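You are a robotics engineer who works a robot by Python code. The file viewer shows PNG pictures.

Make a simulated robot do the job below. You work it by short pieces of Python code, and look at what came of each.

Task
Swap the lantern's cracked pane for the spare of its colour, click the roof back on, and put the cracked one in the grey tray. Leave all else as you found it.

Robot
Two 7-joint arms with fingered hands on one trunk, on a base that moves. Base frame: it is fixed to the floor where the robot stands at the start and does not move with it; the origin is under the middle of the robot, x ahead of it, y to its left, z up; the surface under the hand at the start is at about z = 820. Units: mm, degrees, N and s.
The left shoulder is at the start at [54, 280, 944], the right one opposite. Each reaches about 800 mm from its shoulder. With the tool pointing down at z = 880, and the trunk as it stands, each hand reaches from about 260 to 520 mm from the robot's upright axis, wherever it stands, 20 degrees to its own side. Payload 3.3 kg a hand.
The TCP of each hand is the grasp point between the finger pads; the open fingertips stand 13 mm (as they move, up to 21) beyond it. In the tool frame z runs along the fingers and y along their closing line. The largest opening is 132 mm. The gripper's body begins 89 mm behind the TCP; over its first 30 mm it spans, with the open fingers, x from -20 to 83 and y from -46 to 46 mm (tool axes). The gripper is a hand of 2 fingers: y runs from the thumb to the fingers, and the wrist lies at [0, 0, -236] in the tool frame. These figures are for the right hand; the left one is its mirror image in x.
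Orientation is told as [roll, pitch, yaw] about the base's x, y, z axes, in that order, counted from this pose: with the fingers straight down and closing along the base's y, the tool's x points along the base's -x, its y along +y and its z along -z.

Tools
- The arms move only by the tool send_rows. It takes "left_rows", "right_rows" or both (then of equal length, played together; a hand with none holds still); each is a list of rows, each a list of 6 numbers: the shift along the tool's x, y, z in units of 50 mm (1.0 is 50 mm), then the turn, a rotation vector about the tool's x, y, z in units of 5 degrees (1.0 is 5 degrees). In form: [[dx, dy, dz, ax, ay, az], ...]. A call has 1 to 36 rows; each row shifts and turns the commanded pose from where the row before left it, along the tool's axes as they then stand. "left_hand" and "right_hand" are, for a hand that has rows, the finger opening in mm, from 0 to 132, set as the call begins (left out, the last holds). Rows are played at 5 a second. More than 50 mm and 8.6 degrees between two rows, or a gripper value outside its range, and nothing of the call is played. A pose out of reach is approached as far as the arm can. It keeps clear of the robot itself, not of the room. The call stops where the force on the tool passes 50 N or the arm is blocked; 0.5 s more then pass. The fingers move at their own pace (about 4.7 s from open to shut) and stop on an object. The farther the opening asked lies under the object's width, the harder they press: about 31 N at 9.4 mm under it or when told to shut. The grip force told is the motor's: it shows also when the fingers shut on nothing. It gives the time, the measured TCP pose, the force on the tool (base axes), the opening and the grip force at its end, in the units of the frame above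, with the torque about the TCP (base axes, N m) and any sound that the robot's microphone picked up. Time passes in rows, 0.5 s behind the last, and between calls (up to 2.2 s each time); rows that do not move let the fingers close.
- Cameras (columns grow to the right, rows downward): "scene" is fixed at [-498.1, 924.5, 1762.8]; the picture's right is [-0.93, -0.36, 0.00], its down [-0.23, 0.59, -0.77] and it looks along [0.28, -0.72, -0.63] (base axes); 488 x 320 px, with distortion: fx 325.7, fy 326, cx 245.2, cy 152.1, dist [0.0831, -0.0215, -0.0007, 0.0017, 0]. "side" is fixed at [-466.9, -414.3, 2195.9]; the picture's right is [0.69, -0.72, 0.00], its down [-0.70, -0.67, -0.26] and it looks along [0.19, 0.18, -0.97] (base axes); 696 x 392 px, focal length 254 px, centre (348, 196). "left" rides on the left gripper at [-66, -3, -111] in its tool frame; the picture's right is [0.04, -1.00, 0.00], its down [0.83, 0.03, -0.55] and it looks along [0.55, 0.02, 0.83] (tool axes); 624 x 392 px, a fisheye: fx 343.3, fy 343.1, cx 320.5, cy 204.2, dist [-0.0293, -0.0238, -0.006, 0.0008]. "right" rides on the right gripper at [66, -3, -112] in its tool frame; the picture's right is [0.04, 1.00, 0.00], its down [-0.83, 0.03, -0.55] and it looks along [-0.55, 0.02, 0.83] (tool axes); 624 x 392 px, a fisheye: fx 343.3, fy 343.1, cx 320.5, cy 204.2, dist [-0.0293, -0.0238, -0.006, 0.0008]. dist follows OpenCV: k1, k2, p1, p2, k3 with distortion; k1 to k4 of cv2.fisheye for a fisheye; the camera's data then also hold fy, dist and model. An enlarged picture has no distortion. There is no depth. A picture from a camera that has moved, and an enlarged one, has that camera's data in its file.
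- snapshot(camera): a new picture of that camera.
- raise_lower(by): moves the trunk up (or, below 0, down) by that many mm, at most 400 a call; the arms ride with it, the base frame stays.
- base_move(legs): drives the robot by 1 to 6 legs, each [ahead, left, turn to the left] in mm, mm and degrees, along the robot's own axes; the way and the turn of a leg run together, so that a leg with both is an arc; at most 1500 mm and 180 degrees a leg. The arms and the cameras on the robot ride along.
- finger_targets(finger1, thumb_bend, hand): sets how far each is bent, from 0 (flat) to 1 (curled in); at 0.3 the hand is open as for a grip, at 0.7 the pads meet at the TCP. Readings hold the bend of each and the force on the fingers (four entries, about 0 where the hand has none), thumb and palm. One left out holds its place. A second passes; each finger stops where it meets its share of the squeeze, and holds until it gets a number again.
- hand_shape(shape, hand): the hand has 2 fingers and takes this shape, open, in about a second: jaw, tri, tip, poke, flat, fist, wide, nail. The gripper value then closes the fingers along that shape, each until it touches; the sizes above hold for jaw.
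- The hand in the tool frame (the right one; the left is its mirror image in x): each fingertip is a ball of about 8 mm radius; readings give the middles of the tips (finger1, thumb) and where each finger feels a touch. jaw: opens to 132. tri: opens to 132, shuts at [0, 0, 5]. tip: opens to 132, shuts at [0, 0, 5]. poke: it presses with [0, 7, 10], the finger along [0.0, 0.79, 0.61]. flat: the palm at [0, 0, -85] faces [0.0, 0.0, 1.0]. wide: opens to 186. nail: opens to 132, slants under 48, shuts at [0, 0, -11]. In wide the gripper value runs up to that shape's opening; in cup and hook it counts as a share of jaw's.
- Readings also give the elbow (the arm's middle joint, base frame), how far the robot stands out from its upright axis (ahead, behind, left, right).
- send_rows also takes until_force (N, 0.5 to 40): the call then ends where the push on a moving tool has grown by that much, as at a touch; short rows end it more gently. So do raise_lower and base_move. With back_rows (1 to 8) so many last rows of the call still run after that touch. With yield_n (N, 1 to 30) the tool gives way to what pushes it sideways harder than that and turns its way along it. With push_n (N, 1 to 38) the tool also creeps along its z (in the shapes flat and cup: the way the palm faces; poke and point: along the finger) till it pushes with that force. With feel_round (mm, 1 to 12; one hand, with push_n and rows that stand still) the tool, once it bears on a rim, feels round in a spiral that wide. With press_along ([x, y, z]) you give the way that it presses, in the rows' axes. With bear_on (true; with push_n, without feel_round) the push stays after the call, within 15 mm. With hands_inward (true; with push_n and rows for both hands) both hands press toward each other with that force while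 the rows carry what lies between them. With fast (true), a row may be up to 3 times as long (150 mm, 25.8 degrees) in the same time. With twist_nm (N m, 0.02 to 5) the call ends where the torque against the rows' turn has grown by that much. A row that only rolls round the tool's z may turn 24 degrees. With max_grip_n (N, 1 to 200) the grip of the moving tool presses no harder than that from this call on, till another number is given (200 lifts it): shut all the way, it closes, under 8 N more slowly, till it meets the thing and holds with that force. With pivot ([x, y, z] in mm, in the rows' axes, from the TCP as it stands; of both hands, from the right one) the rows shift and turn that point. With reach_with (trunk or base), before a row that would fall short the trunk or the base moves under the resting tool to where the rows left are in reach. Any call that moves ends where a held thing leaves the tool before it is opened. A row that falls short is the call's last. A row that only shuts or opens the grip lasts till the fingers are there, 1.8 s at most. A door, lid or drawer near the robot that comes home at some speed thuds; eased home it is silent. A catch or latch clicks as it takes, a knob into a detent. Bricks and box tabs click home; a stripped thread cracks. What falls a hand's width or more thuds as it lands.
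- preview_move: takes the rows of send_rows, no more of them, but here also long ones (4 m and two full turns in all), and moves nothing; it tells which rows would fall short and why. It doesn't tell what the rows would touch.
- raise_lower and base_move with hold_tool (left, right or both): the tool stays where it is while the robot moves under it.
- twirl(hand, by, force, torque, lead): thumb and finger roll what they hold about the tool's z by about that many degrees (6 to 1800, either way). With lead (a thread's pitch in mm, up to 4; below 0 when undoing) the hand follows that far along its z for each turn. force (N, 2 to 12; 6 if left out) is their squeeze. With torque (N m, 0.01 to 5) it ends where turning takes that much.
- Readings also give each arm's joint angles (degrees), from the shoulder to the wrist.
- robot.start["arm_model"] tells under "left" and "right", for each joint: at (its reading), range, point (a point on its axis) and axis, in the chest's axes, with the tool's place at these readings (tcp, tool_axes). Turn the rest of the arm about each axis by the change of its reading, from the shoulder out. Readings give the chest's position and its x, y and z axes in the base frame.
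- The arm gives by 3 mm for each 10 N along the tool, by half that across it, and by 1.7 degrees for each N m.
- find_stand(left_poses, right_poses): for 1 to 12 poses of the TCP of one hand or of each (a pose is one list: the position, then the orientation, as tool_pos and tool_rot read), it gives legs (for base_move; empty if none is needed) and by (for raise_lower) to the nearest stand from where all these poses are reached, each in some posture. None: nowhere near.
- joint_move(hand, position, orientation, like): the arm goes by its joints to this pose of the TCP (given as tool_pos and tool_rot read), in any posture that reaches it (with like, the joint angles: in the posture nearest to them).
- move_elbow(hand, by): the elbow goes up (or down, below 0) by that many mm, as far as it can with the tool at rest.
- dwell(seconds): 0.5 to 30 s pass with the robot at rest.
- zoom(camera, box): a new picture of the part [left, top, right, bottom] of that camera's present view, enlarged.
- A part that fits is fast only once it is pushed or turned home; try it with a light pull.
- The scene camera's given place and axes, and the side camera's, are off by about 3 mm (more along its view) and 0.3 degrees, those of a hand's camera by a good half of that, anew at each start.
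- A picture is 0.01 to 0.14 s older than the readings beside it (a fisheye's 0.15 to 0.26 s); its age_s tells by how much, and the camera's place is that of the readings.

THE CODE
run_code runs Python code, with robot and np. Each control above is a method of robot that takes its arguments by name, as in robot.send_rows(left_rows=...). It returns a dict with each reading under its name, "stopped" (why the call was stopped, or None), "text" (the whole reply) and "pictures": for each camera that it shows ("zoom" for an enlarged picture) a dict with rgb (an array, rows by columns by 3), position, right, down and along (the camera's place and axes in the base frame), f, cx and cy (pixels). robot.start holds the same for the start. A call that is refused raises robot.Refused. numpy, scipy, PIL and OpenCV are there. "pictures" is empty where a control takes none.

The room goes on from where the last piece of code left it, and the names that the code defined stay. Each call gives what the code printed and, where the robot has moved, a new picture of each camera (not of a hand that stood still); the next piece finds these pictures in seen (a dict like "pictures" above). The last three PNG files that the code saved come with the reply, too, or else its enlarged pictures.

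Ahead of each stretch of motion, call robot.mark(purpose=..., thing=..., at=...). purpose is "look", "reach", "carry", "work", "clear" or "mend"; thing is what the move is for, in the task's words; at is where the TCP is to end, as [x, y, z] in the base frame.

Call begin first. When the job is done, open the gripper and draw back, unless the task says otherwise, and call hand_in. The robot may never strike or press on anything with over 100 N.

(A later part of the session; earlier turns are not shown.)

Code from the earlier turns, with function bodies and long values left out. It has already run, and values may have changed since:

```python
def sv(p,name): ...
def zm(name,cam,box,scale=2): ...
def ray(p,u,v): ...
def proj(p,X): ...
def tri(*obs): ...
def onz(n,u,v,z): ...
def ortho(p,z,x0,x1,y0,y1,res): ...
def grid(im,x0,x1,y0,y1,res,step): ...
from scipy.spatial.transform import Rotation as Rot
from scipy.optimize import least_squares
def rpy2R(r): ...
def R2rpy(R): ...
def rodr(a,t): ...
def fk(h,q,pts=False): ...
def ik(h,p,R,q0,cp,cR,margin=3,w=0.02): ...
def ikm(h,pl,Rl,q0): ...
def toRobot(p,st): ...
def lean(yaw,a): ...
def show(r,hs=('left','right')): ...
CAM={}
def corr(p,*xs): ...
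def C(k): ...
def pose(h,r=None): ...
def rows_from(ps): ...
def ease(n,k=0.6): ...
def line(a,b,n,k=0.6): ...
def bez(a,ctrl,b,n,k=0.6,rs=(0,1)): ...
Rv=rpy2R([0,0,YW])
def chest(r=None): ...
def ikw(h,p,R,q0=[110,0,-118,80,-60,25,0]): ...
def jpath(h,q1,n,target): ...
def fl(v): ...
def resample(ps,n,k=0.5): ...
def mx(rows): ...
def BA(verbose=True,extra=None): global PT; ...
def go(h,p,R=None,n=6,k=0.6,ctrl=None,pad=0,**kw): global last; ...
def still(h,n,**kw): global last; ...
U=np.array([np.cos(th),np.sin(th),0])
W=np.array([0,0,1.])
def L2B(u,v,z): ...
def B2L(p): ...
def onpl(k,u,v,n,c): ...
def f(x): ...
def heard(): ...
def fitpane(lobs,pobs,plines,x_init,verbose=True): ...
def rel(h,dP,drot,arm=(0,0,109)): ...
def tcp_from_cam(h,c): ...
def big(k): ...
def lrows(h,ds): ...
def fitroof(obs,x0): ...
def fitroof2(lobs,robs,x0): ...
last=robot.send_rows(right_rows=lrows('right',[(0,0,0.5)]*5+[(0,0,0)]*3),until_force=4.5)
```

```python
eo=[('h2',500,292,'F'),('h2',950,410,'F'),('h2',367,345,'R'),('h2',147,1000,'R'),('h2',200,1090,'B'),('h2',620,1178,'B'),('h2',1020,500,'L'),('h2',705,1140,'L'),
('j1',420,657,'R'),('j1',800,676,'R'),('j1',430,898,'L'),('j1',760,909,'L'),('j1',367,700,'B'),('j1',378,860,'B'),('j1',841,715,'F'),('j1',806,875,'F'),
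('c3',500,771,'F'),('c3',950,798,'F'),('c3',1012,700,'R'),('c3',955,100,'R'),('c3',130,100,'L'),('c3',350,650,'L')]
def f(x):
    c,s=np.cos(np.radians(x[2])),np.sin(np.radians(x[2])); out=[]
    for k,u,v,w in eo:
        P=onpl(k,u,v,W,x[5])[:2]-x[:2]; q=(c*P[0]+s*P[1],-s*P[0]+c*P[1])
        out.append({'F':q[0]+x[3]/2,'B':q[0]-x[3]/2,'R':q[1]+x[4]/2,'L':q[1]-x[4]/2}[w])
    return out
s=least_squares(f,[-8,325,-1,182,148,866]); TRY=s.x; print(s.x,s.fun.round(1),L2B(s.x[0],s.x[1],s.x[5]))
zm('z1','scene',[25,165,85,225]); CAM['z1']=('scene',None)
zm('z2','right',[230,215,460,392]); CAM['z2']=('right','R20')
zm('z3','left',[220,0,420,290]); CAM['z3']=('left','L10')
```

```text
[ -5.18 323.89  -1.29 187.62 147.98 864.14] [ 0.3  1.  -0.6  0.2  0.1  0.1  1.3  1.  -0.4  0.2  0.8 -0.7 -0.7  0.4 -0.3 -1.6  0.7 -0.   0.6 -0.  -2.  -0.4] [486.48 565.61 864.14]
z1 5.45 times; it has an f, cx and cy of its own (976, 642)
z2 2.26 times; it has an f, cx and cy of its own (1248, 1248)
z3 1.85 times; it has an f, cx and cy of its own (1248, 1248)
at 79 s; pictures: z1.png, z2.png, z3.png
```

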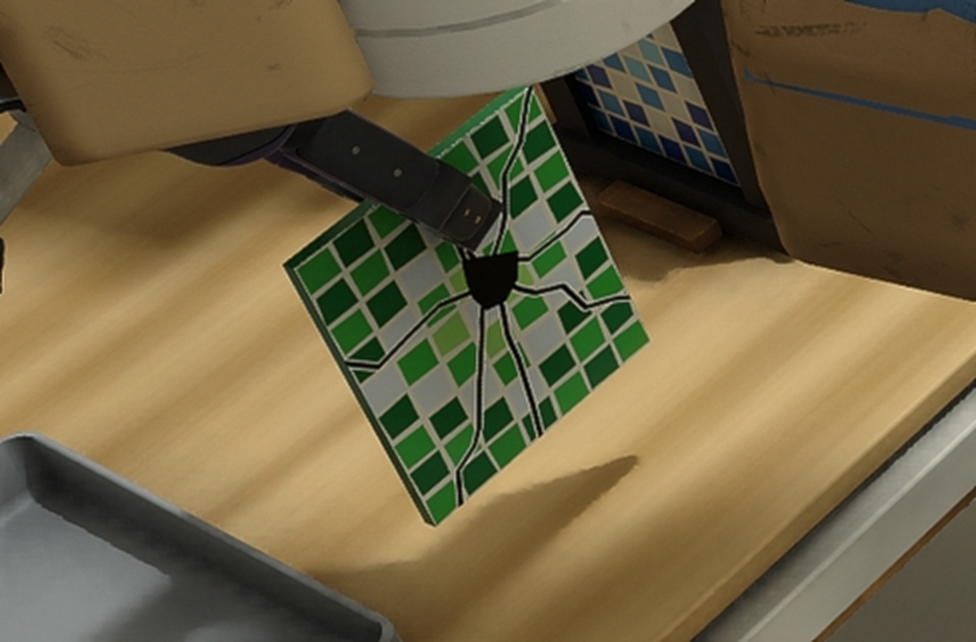

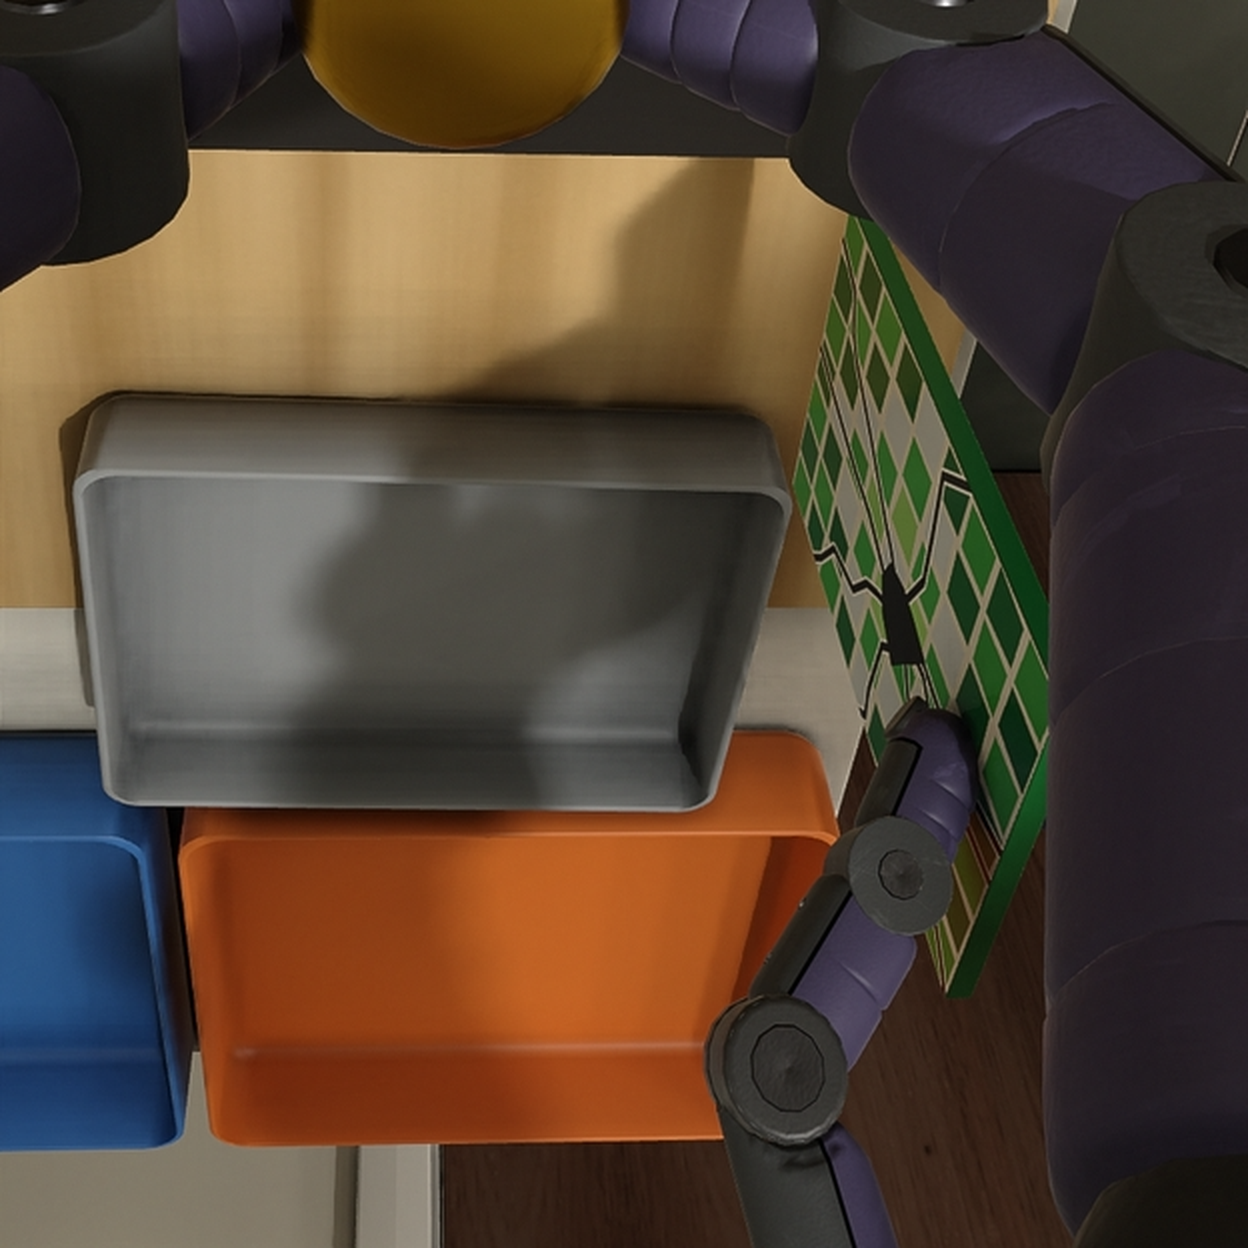

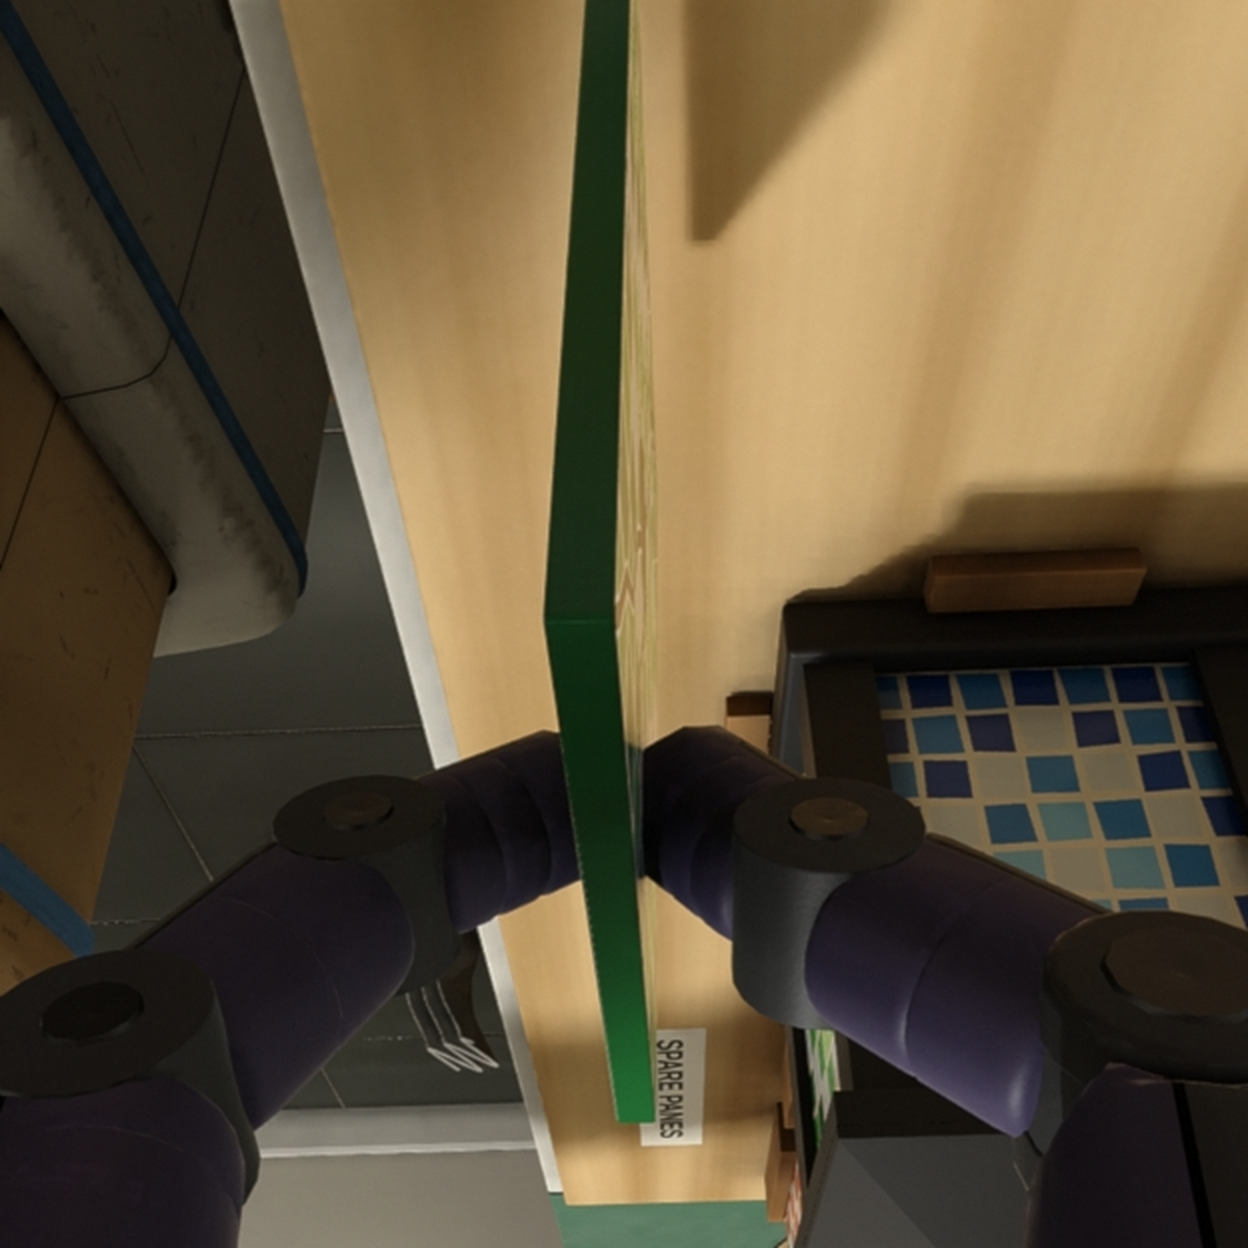

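```python
pL,RL=pose('left'); print(B2L(pL),B2L(pL+RL@np.array([0,-0.5,4.8])))
def tric(*obs):
    A=np.zeros((3,3));bb=np.zeros(3);rs=[]
    for n,u,v in obs:
        o,d=ray(C(n),u,v); M=np.eye(3)-np.outer(d,d); A+=M; bb+=M@o; rs.append((o,M))
    X=np.linalg.solve(A,bb); return B2L(X),[round(float(np.linalg.norm(M@(X-o))),1) for o,M in rs]
print('TL front',tric(('z1',293,268),('z2',970,997),('z3',545,622)))
print('BL back',tric(('z1',425,522),('z2',793,484)))
print('BR front',onpl('z1',650,342,U,-97),'BL front',onpl('z1',434,527,U,-97))
# tray frame
ty=np.radians(-3.85+TRY[2]); TU=np.array([np.cos(ty),np.sin(ty),0]); TV=np.array([-np.sin(ty),np.cos(ty),0]); TC=L2B(TRY[0],TRY[1],0)
def T2B(u,v,z): return TC+u*TU+v*TV+z*W
def B2T(p): d=np.array(p)-TC; return np.array([d@TU,d@TV,d[2]])
def Rtilt(phi): return Rot.from_rotvec(-np.radians(90-phi)*TV).as_matrix()@rpy2R([0,25,90+np.degrees(ty)])
print(Rtilt(66))
ZF=837.0; UE=80.0; VE=-9.0
def panepose(phi,lift=0):
    R=Rtilt(phi); ph=np.radians(phi)
    pinch=T2B(UE-104.5*np.cos(ph),VE,ZF+lift+104.5*np.sin(ph)+2.5*np.cos(ph))
    return pinch-R@np.array([0,-0.5,4.8]),R
A=panepose(66,10)
pl=bez(pose('left'),[pL+[10,40,15],A[0]+[-20,-10,70]],A,12)
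for p,R in pl:
    dn=R@np.array([-np.sin(np.radians(25)),0,np.cos(np.radians(25))]); print(B2T(p),B2T(p+R@np.array([0,0,4.8])+104.5*dn))
endp=(T2B(-45,VE,ZF+27),Rtilt(66))
pv=robot.preview_move(left_rows=rows_from(pl+line(A,endp,10)[1:])); print(pv['text'])
print(ikw('left',*A,last['left_joint angles']),ikw('left',*endp,last['left_joint angles']))
```

```text
[-98.33 184.81 991.1 ] [-97.82 182.79 986.75]
TL front (array([-101.12,  229.27, 1004.1 ]), [1.2, 1.4, 1.8])
BL back (array([-91.75, 227.65, 884.38]), [0.2, 0.2])
BR front [-97.   140.58 886.41] BL front [-97.   228.06 885.02]
[[-0.25 -0.91  0.33]
 [-0.89  0.08 -0.45]
 [ 0.39 -0.41 -0.83]]
[ -89.98 -141.14  991.1 ] [ -89.77 -143.17  882.25]
[ -87.65 -132.84  993.91] [ -85.46 -134.84  885.09]
[ -81.96 -121.37  997.1 ] [ -76.9  -123.35  888.37]
[ -72.64 -107.58  999.95] [ -63.91 -109.52  891.45]
[ -60.1   -92.22 1001.85] [-47.06 -94.15 893.79]
[ -45.11  -76.07 1002.23] [-27.32 -77.97 894.84]
[ -28.64  -59.89 1000.49] [ -5.9  -61.79 894.04]
[-11.85 -44.57 996.13] [ 15.78 -46.47 890.85]
[  3.9  -31.03 988.79] [ 36.14 -32.96 884.82]
[ 17.15 -20.26 978.62] [ 53.51 -22.21 876.02]
[ 26.73 -12.92 966.83] [ 66.53 -14.9  865.52]
[ 32.44  -8.82 955.68] [ 74.91 -10.83 855.46]
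[ 35.27  -6.97 947.25] [ 79.54  -9.   847.81]
every row is in reach
left fingertips at the last pose, as now bent (base frame): [[436.0, 560.0, 857.0], [449.0, 559.0, 864.0]]
(array([ 74.59,  52.22, -96.93,  93.42, -39.16,   1.7 , -68.41]), np.float64(7.782072756322642e-05), np.float64(44.838442419340915)) (array([ 54.22,  58.38, -92.86,  99.3 , -27.39,  -6.3 , -79.17]), np.float64(0.0003453605427715334), np.float64(44.701670692742866))
at 79 s; pictures: scene, side
```

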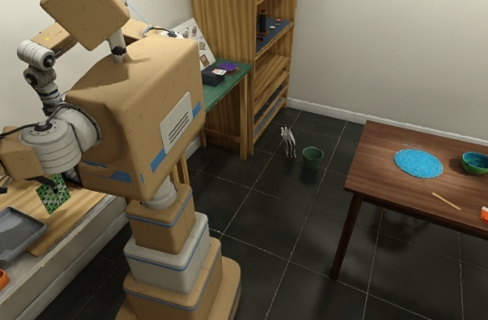

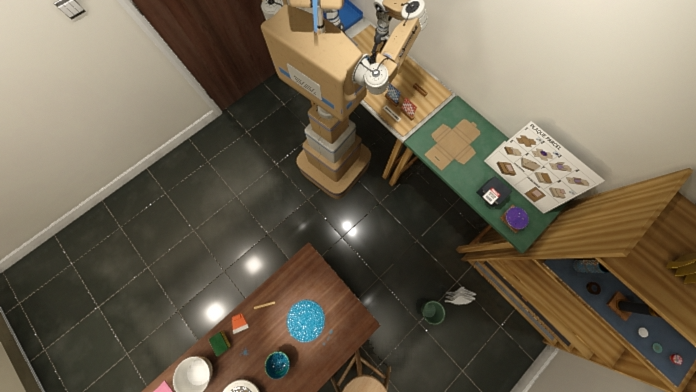

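```python
robot.mark(purpose='clear',thing="lantern's roof",at=fl(L2B(0,-40,1130)))
still('right',1,hand=42)
a=pose('right')
pr=bez(a,[a[0]+[0,0,70]],(L2B(0,-40,1130),Rv),12)
pl=bez(pose('left'),[pL+[10,40,15],A[0]+[-20,-10,70]],A,12)
pv=robot.preview_move(left_rows=rows_from(pl),right_rows=rows_from(pr)); print(pv['text'])
if pv['text'].startswith('every'):
    robot.mark(purpose='carry',thing="cracked pane",at=fl(panepose(66)[0]))
    last=robot.send_rows(left_rows=rows_from(pl),right_rows=rows_from(pr),right_hand=100); show(last); heard()
    print(B2T(pose('left')[0]))
    zm('A1','right',[235,195,400,360]); CAM['A1']=('right','R21')
    zm('A2','scene',[0,180,80,280]); CAM['A2']=('scene',None)
```

```text
stopped None t 80.3
right [470.2, 243.8, 1039.2] [1.7, 0.3, 86.2] F [-0.3, -0.1, -0.8] T [-0.02, -0.01, 0.02] w 41.8 gf 0.2 q [107.0, -0.7, -111.3, 86.8, -69.3, 19.4, 6.7]
  >> ["right joints allow a turn about the tool's z of: [170.0, -200.0]"]
every row is in reach
left fingertips at the last pose, as now bent (base frame): [[516.0, 554.0, 940.0], [529.0, 553.0, 947.0]]
right fingertips at the last pose, as now bent (base frame): [[437.0, 205.0, 1124.0], [496.0, 201.0, 1124.0]]
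stopped None t 83.2
left [521.1, 556.3, 945.9] [-26.0, 22.4, 74.1] F [-1.0, 0.3, -1.4] T [0.01, 0.01, -0.02] w 1.7 gf 19.8 q [84.4, 51.2, -112.4, 95.8, -30.9, 3.0, -63.1]
right [468.0, 203.0, 1131.5] [0.2, -0.4, 86.2] F [-0.8, 0.7, -0.4] T [0.02, -0.03, 0.02] w 100.0 gf 0.1 q [123.5, 8.2, -111.8, 98.5, -68.1, 30.0, 8.9]
['left_fingertips: [[-0.4, 6.7, 5.3], [-0.1, -8.3, 4.2]]', 'left_touch: [[-0.3, 2.1, 4.8], [0.1, -3.3, 4.4]]', 'right_fingertips: [[0.2, 57.0, 6.0], [0.0, -57.9, 5.3]]']
[ 35.32  -6.17 945.9 ]
A1 3.40 times; it has an f, cx and cy of its own (1248, 1248)
A2 3.29 times; it has an f, cx and cy of its own (976, 642)
at 83 s; pictures: scene, right, left, side, A1.png, A2.png
```

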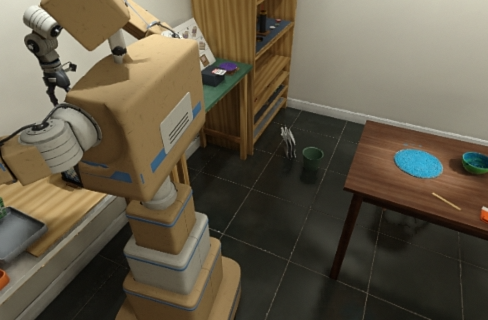

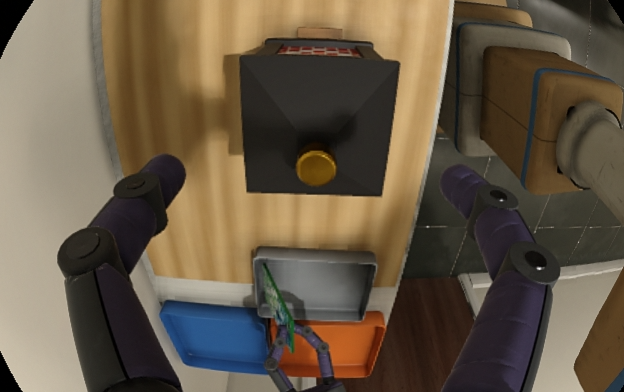

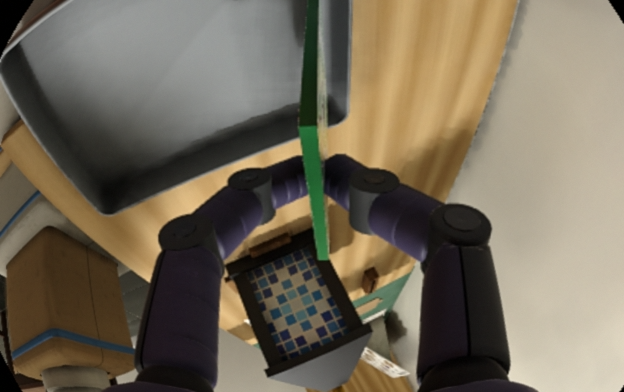

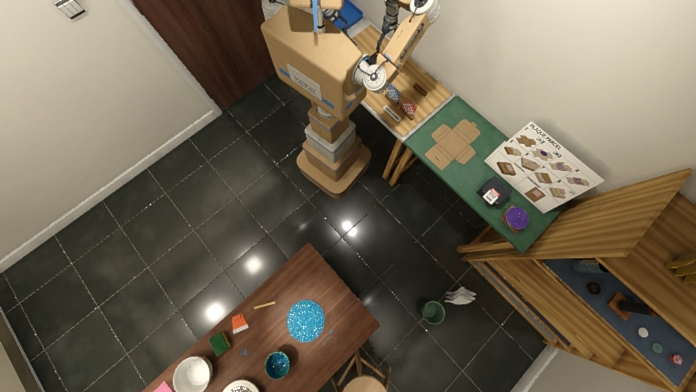

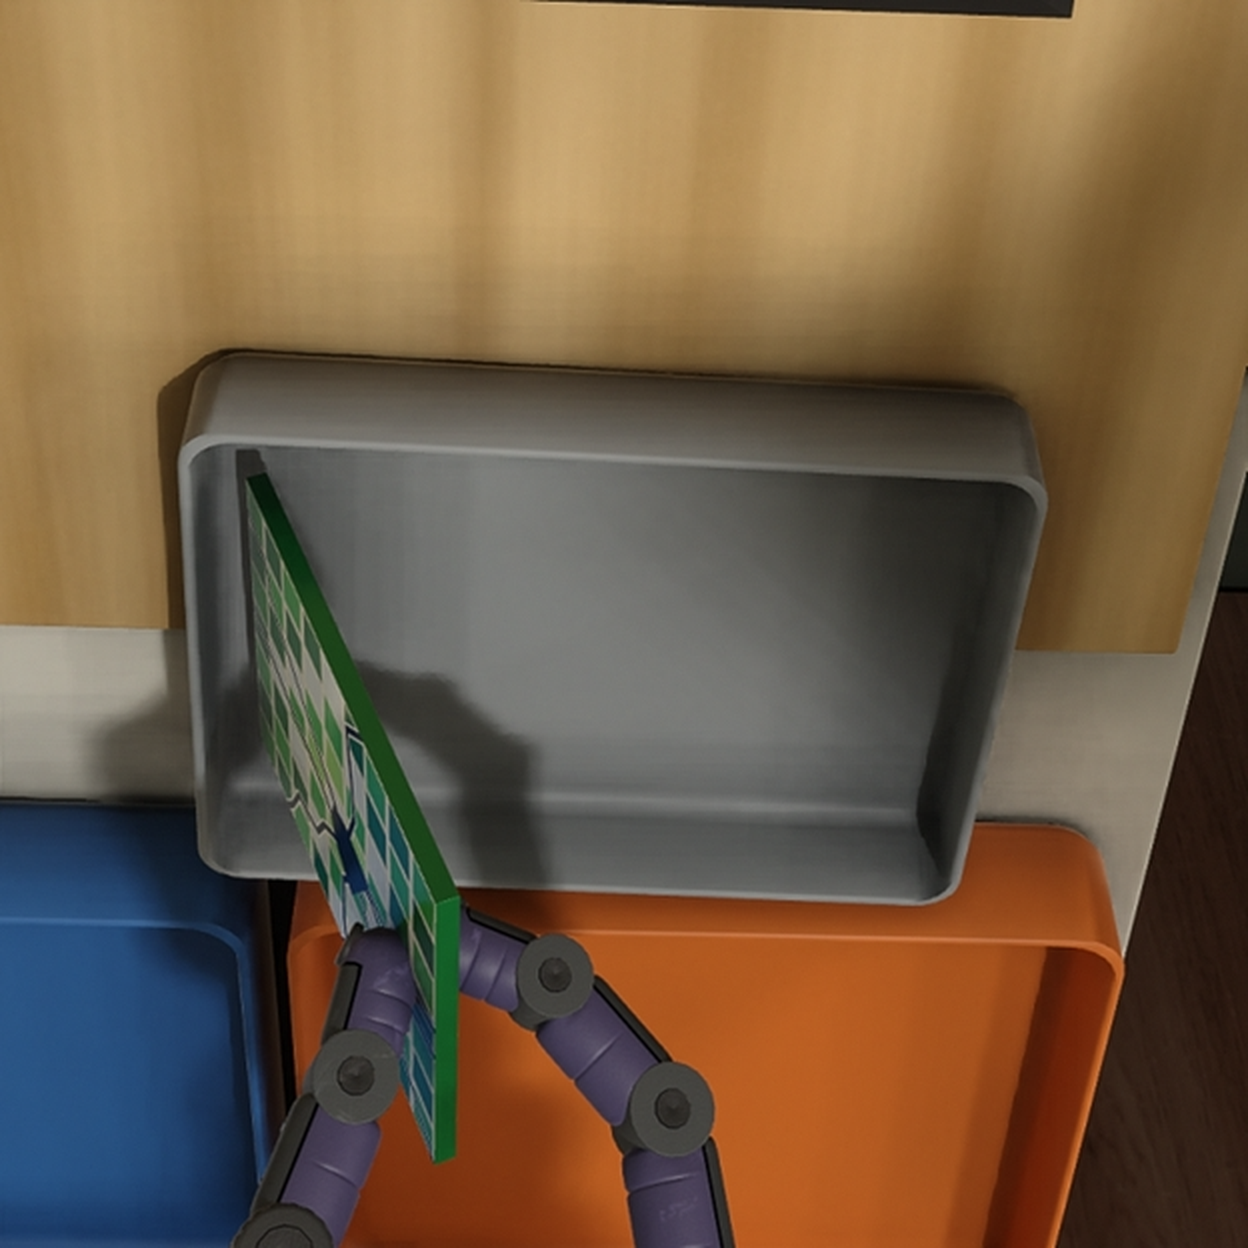

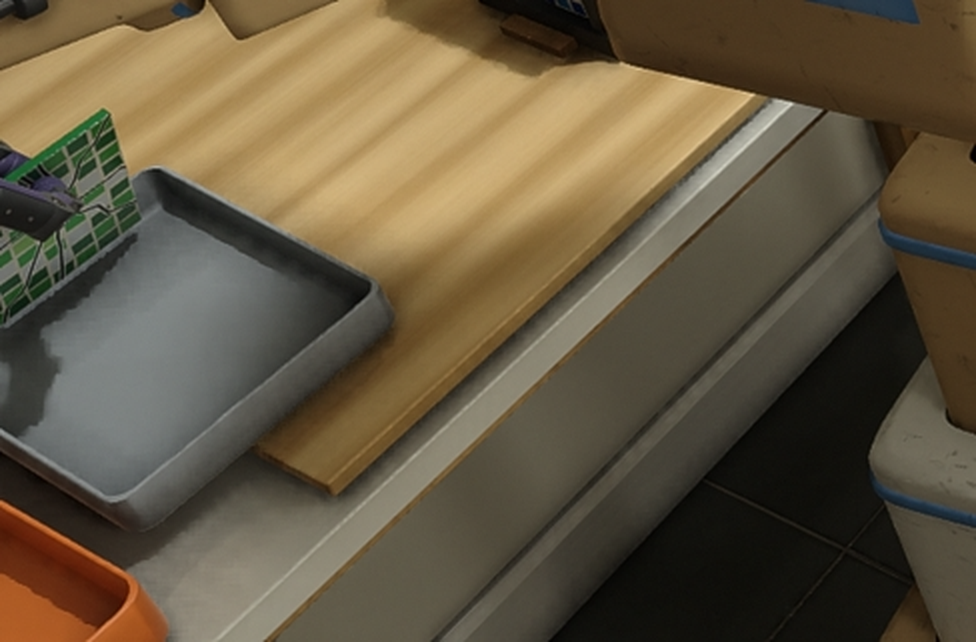

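```python
def T_(x): return B2T(L2B(*x))
print('BR front',T_(tric(('A1',267,473),('A2',139,224))[0]),'TR front',T_(tric(('A1',458,896),('A2',109,116))[0]))
last=robot.send_rows(left_rows=lrows('left',[(1,0,-3.5),(1,0,-3),(0,0,-2.5),(0,0,-2),(0,0,-1.5),(0,0,-1.5),(0,0,-1.5),(0,0,-1.5)]),until_force=2); show(last,('left',)); heard()
print(B2T(pose('left')[0]))
zm('B1','right',[235,195,400,360]); CAM['B1']=('right','R21')
zm('B2','scene',[0,180,80,280]); CAM['B2']=('scene',None)
```

```text
BR front [ 79.05 -48.61 846.93] TR front [ 28.77 -49.24 957.1 ]
stopped stopped in row 8 (left hand): the force on the tool changed by as much as was asked; the commanded pose now lies on the row's line, as far along as the tool got t 85.3
left [522.7, 555.3, 934.0] [-26.1, 22.3, 74.1] F [0.1, -0.6, -0.6] T [0.02, 0.0, -0.04] w 2.1 gf 19.9 q [82.5, 50.0, -112.5, 93.6, -29.4, 3.0, -64.1]
['left_fingertips: [[-0.4, 6.7, 5.3], [-0.1, -8.3, 4.2]]', 'left_touch: [[0.3, 3.2, 4.7], [-0.1, -2.0, 3.8]]', 'right_fingertips: [[0.2, 57.0, 6.0], [0.0, -57.9, 5.3]]']
[ 37.    -7.02 934.  ]
B1 3.40 times; it has an f, cx and cy of its own (1248, 1248)
B2 3.29 times; it has an f, cx and cy of its own (976, 642)
at 85 s; pictures: scene, left, side, B1.png, B2.png
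```

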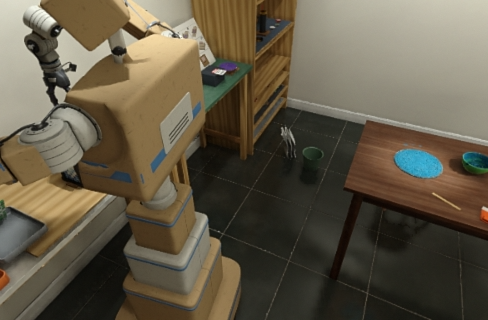

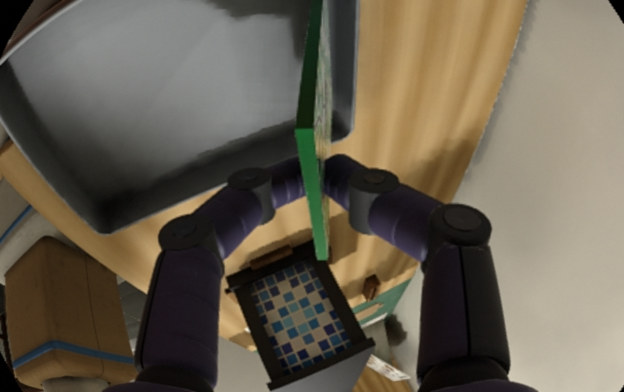

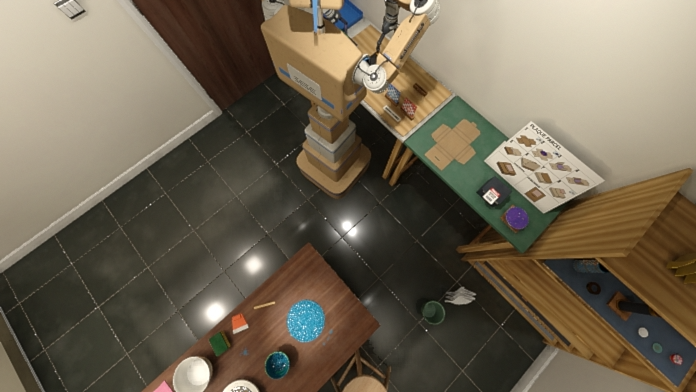

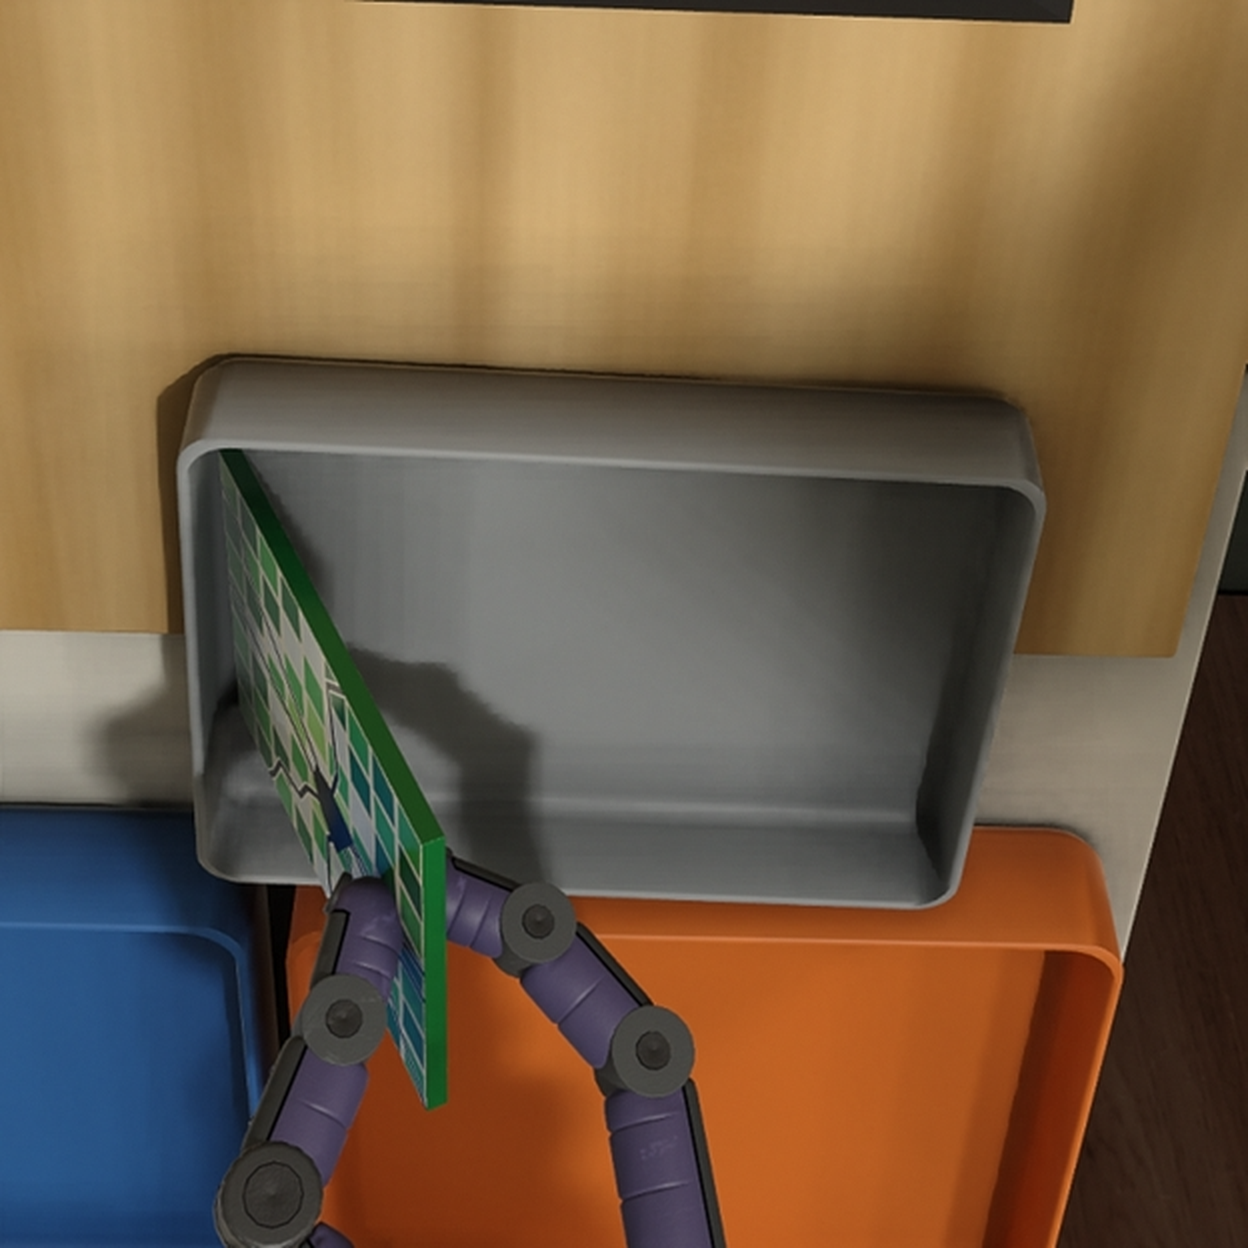

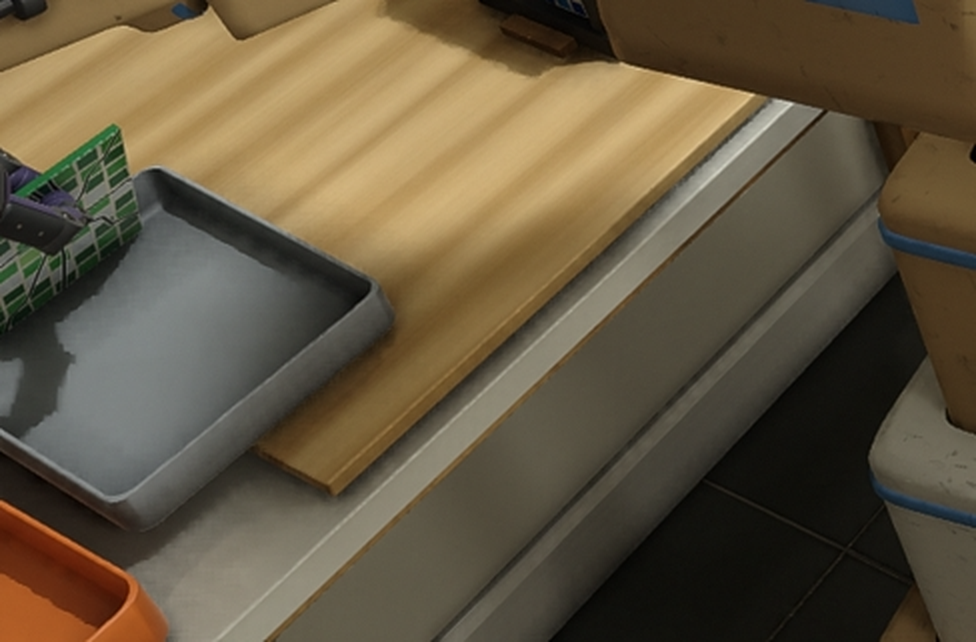

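```python
pL,RL=pose('left'); F0=B2T(pL+RL@np.array([0,6.7,5.3])); E=np.array([86.5,837.0])
dv=np.array([E[0]-F0[0],F0[2]-E[1]]); r0=np.linalg.norm(dv); a0=np.arctan2(dv[1],dv[0]); print(F0,r0,np.degrees(a0))
r1=108.; a1=np.arcsin(14.5/r1); n=13; ps=[(pL,RL)]
for i,t in enumerate(ease(n,0.8)[1:],1):
    ang=a0+(a1-a0)*t; rr_=r0+(r1-r0)*t; yy=min(30,6.7+3.2*i)
    F=T2B(E[0]-rr_*np.cos(ang),F0[1],E[1]+rr_*np.sin(ang)); ps.append((F-RL@np.array([0,yy,5.3]),RL))
for p in ps: print(B2T(p[0]))
robot.mark(purpose='carry',thing="cracked pane",at=fl(ps[-1][0]))
last=robot.send_rows(left_rows=rows_from(ps),left_hand=44); show(last,('left',)); heard()
print(B2T(pose('left')[0]))
zm('C1','right',[235,195,400,360]); CAM['C1']=('right','R21')
zm('C2','scene',[0,180,80,280]); CAM['C2']=('scene',None)
```

```text
[ 32.83  -9.2  926.87] 104.67310748883025 59.15649644827449
[ 37.    -7.02 934.  ]
[ 37.71  -7.03 934.05]
[ 36.65  -7.04 932.91]
[ 34.13  -7.05 930.46]
[ 30.58  -7.06 926.59]
[ 26.57  -7.08 921.32]
[ 22.67  -7.09 914.81]
[ 19.4   -7.1  907.41]
[ 15.04  -7.1  898.71]
[ 11.05  -7.1  889.88]
[  8.23  -7.1  881.92]
[  6.42  -7.1  875.38]
[  5.4   -7.1  870.69]
[  4.93  -7.1  868.11]
stopped None t 89.9
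left [491.4, 557.2, 866.5] [-26.1, 22.3, 74.1] F [0.4, -0.5, 0.1] T [-0.04, 0.0, -0.01] w 43.5 gf 0.0 q [71.8, 49.7, -114.0, 90.9, -20.1, 0.1, -70.0]
['left_fingertips: [[0.6, 29.7, 4.2], [0.4, -31.2, 5.6]]', 'left_touch: [[2.0, 32.4, -6.8], -]', 'right_fingertips: [[0.2, 57.0, 6.0], [0.0, -57.9, 5.3]]']
[  5.66  -7.93 866.5 ]
C1 3.40 times; it has an f, cx and cy of its own (1248, 1248)
C2 3.29 times; it has an f, cx and cy of its own (976, 642)
at 90 s; pictures: scene, left, side, C1.png, C2.png
```

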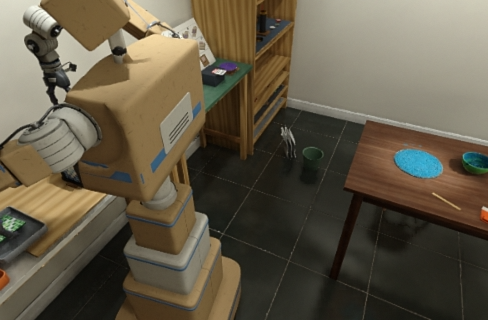

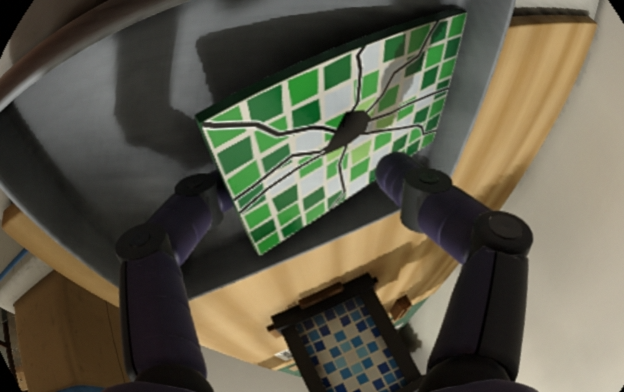

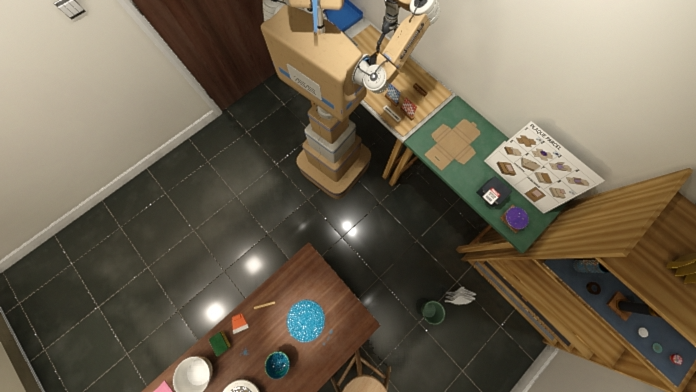

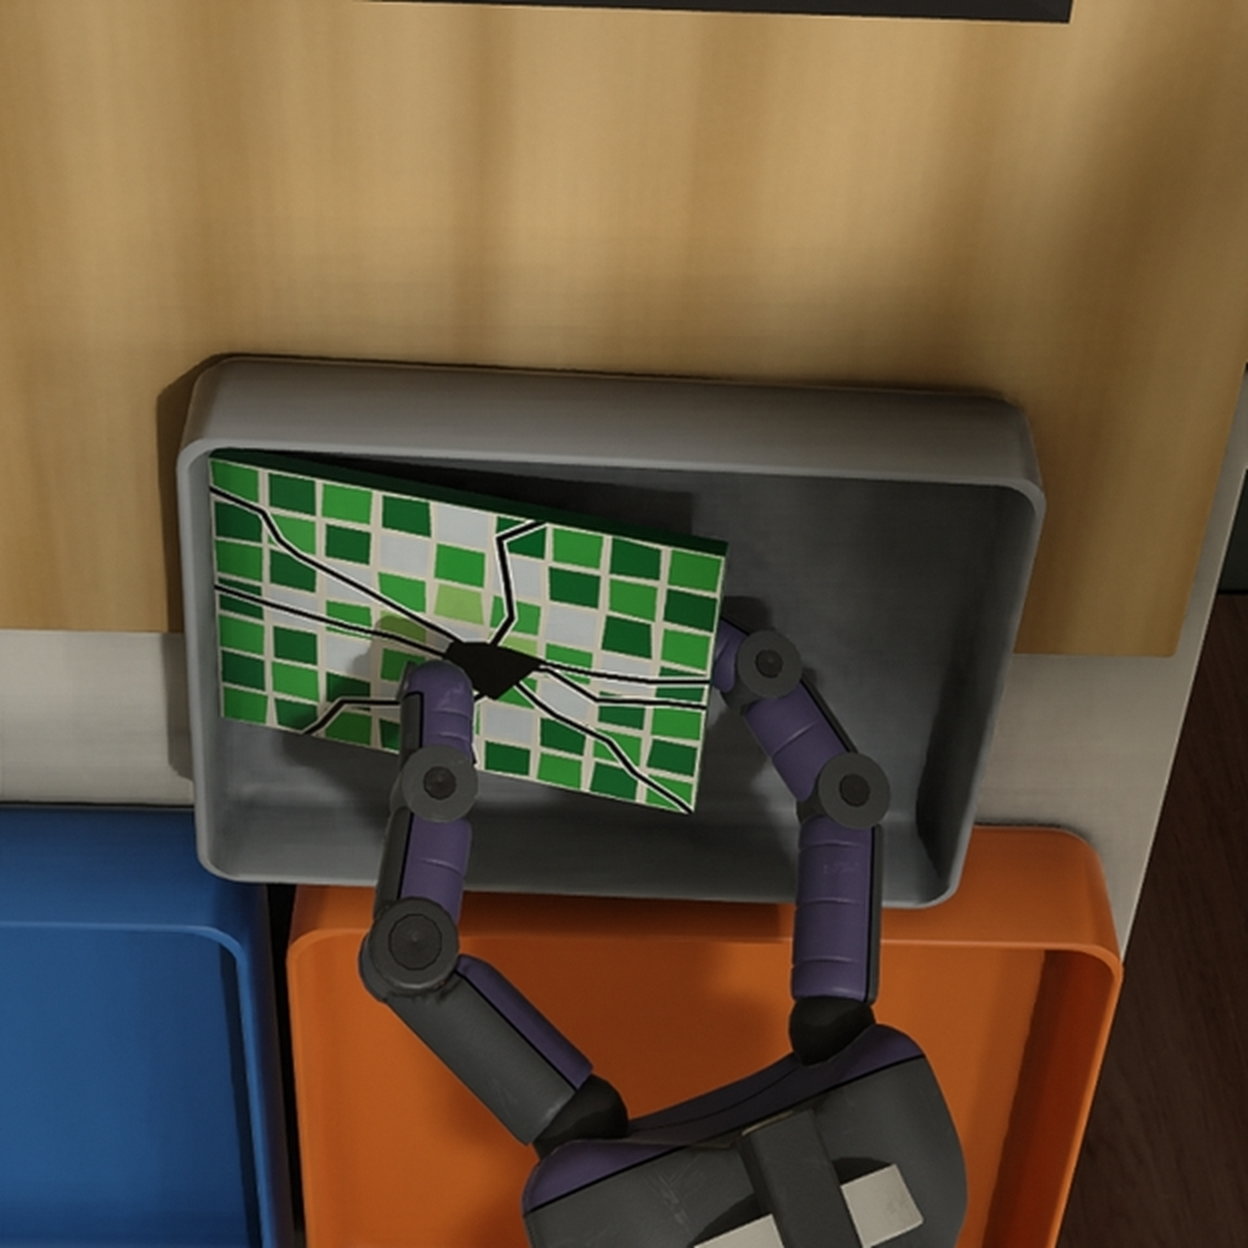

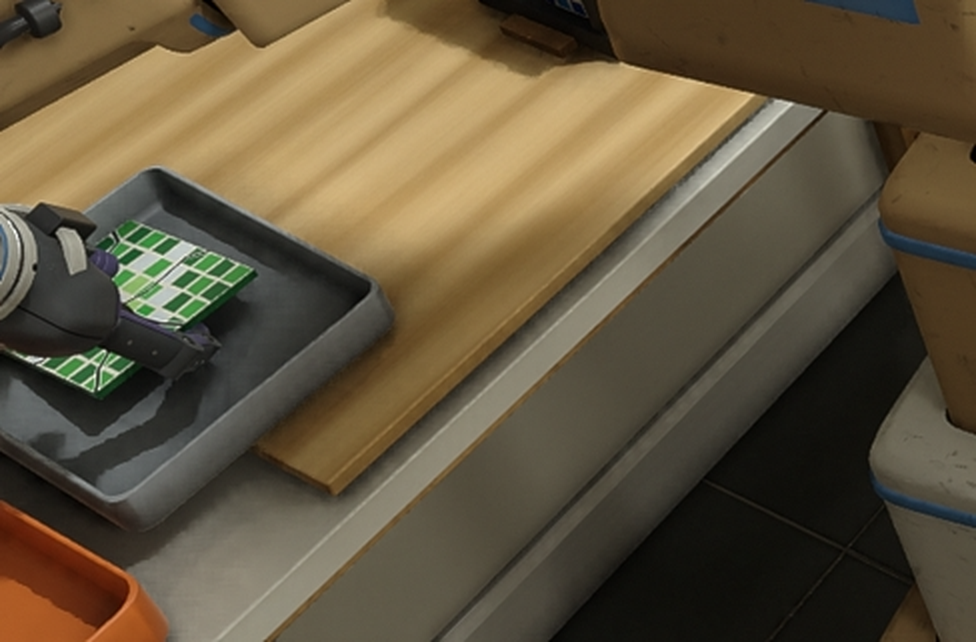

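```python
pL,RL=pose('left')
ps=line((pL,RL),(pL-24*TU,RL),6,0.4)
robot.mark(purpose='clear',thing="cracked pane",at=fl(ps[-1][0]))
last=robot.send_rows(left_rows=rows_from(ps),until_force=4); show(last,('left',)); heard()
print(B2T(pose('left')[0]))
zm('D1','right',[235,195,400,360]); CAM['D1']=('right','R21')
```

```text
stopped None t 91.5
left [468.1, 559.9, 868.9] [-26.1, 22.3, 74.1] F [-0.2, -0.6, 1.0] T [0.01, 0.01, -0.02] w 43.7 gf 0.1 q [71.1, 53.3, -114.4, 96.1, -19.2, -2.6, -71.1]
['left_fingertips: [[0.6, 29.7, 4.2], [0.4, -31.2, 5.6]]', 'right_fingertips: [[0.2, 57.0, 6.0], [0.0, -57.9, 5.3]]']
[-17.79  -7.33 868.9 ]
D1 3.40 times; it has an f, cx and cy of its own (1248, 1248)
at 92 s; pictures: scene, left, side, D1.png
```

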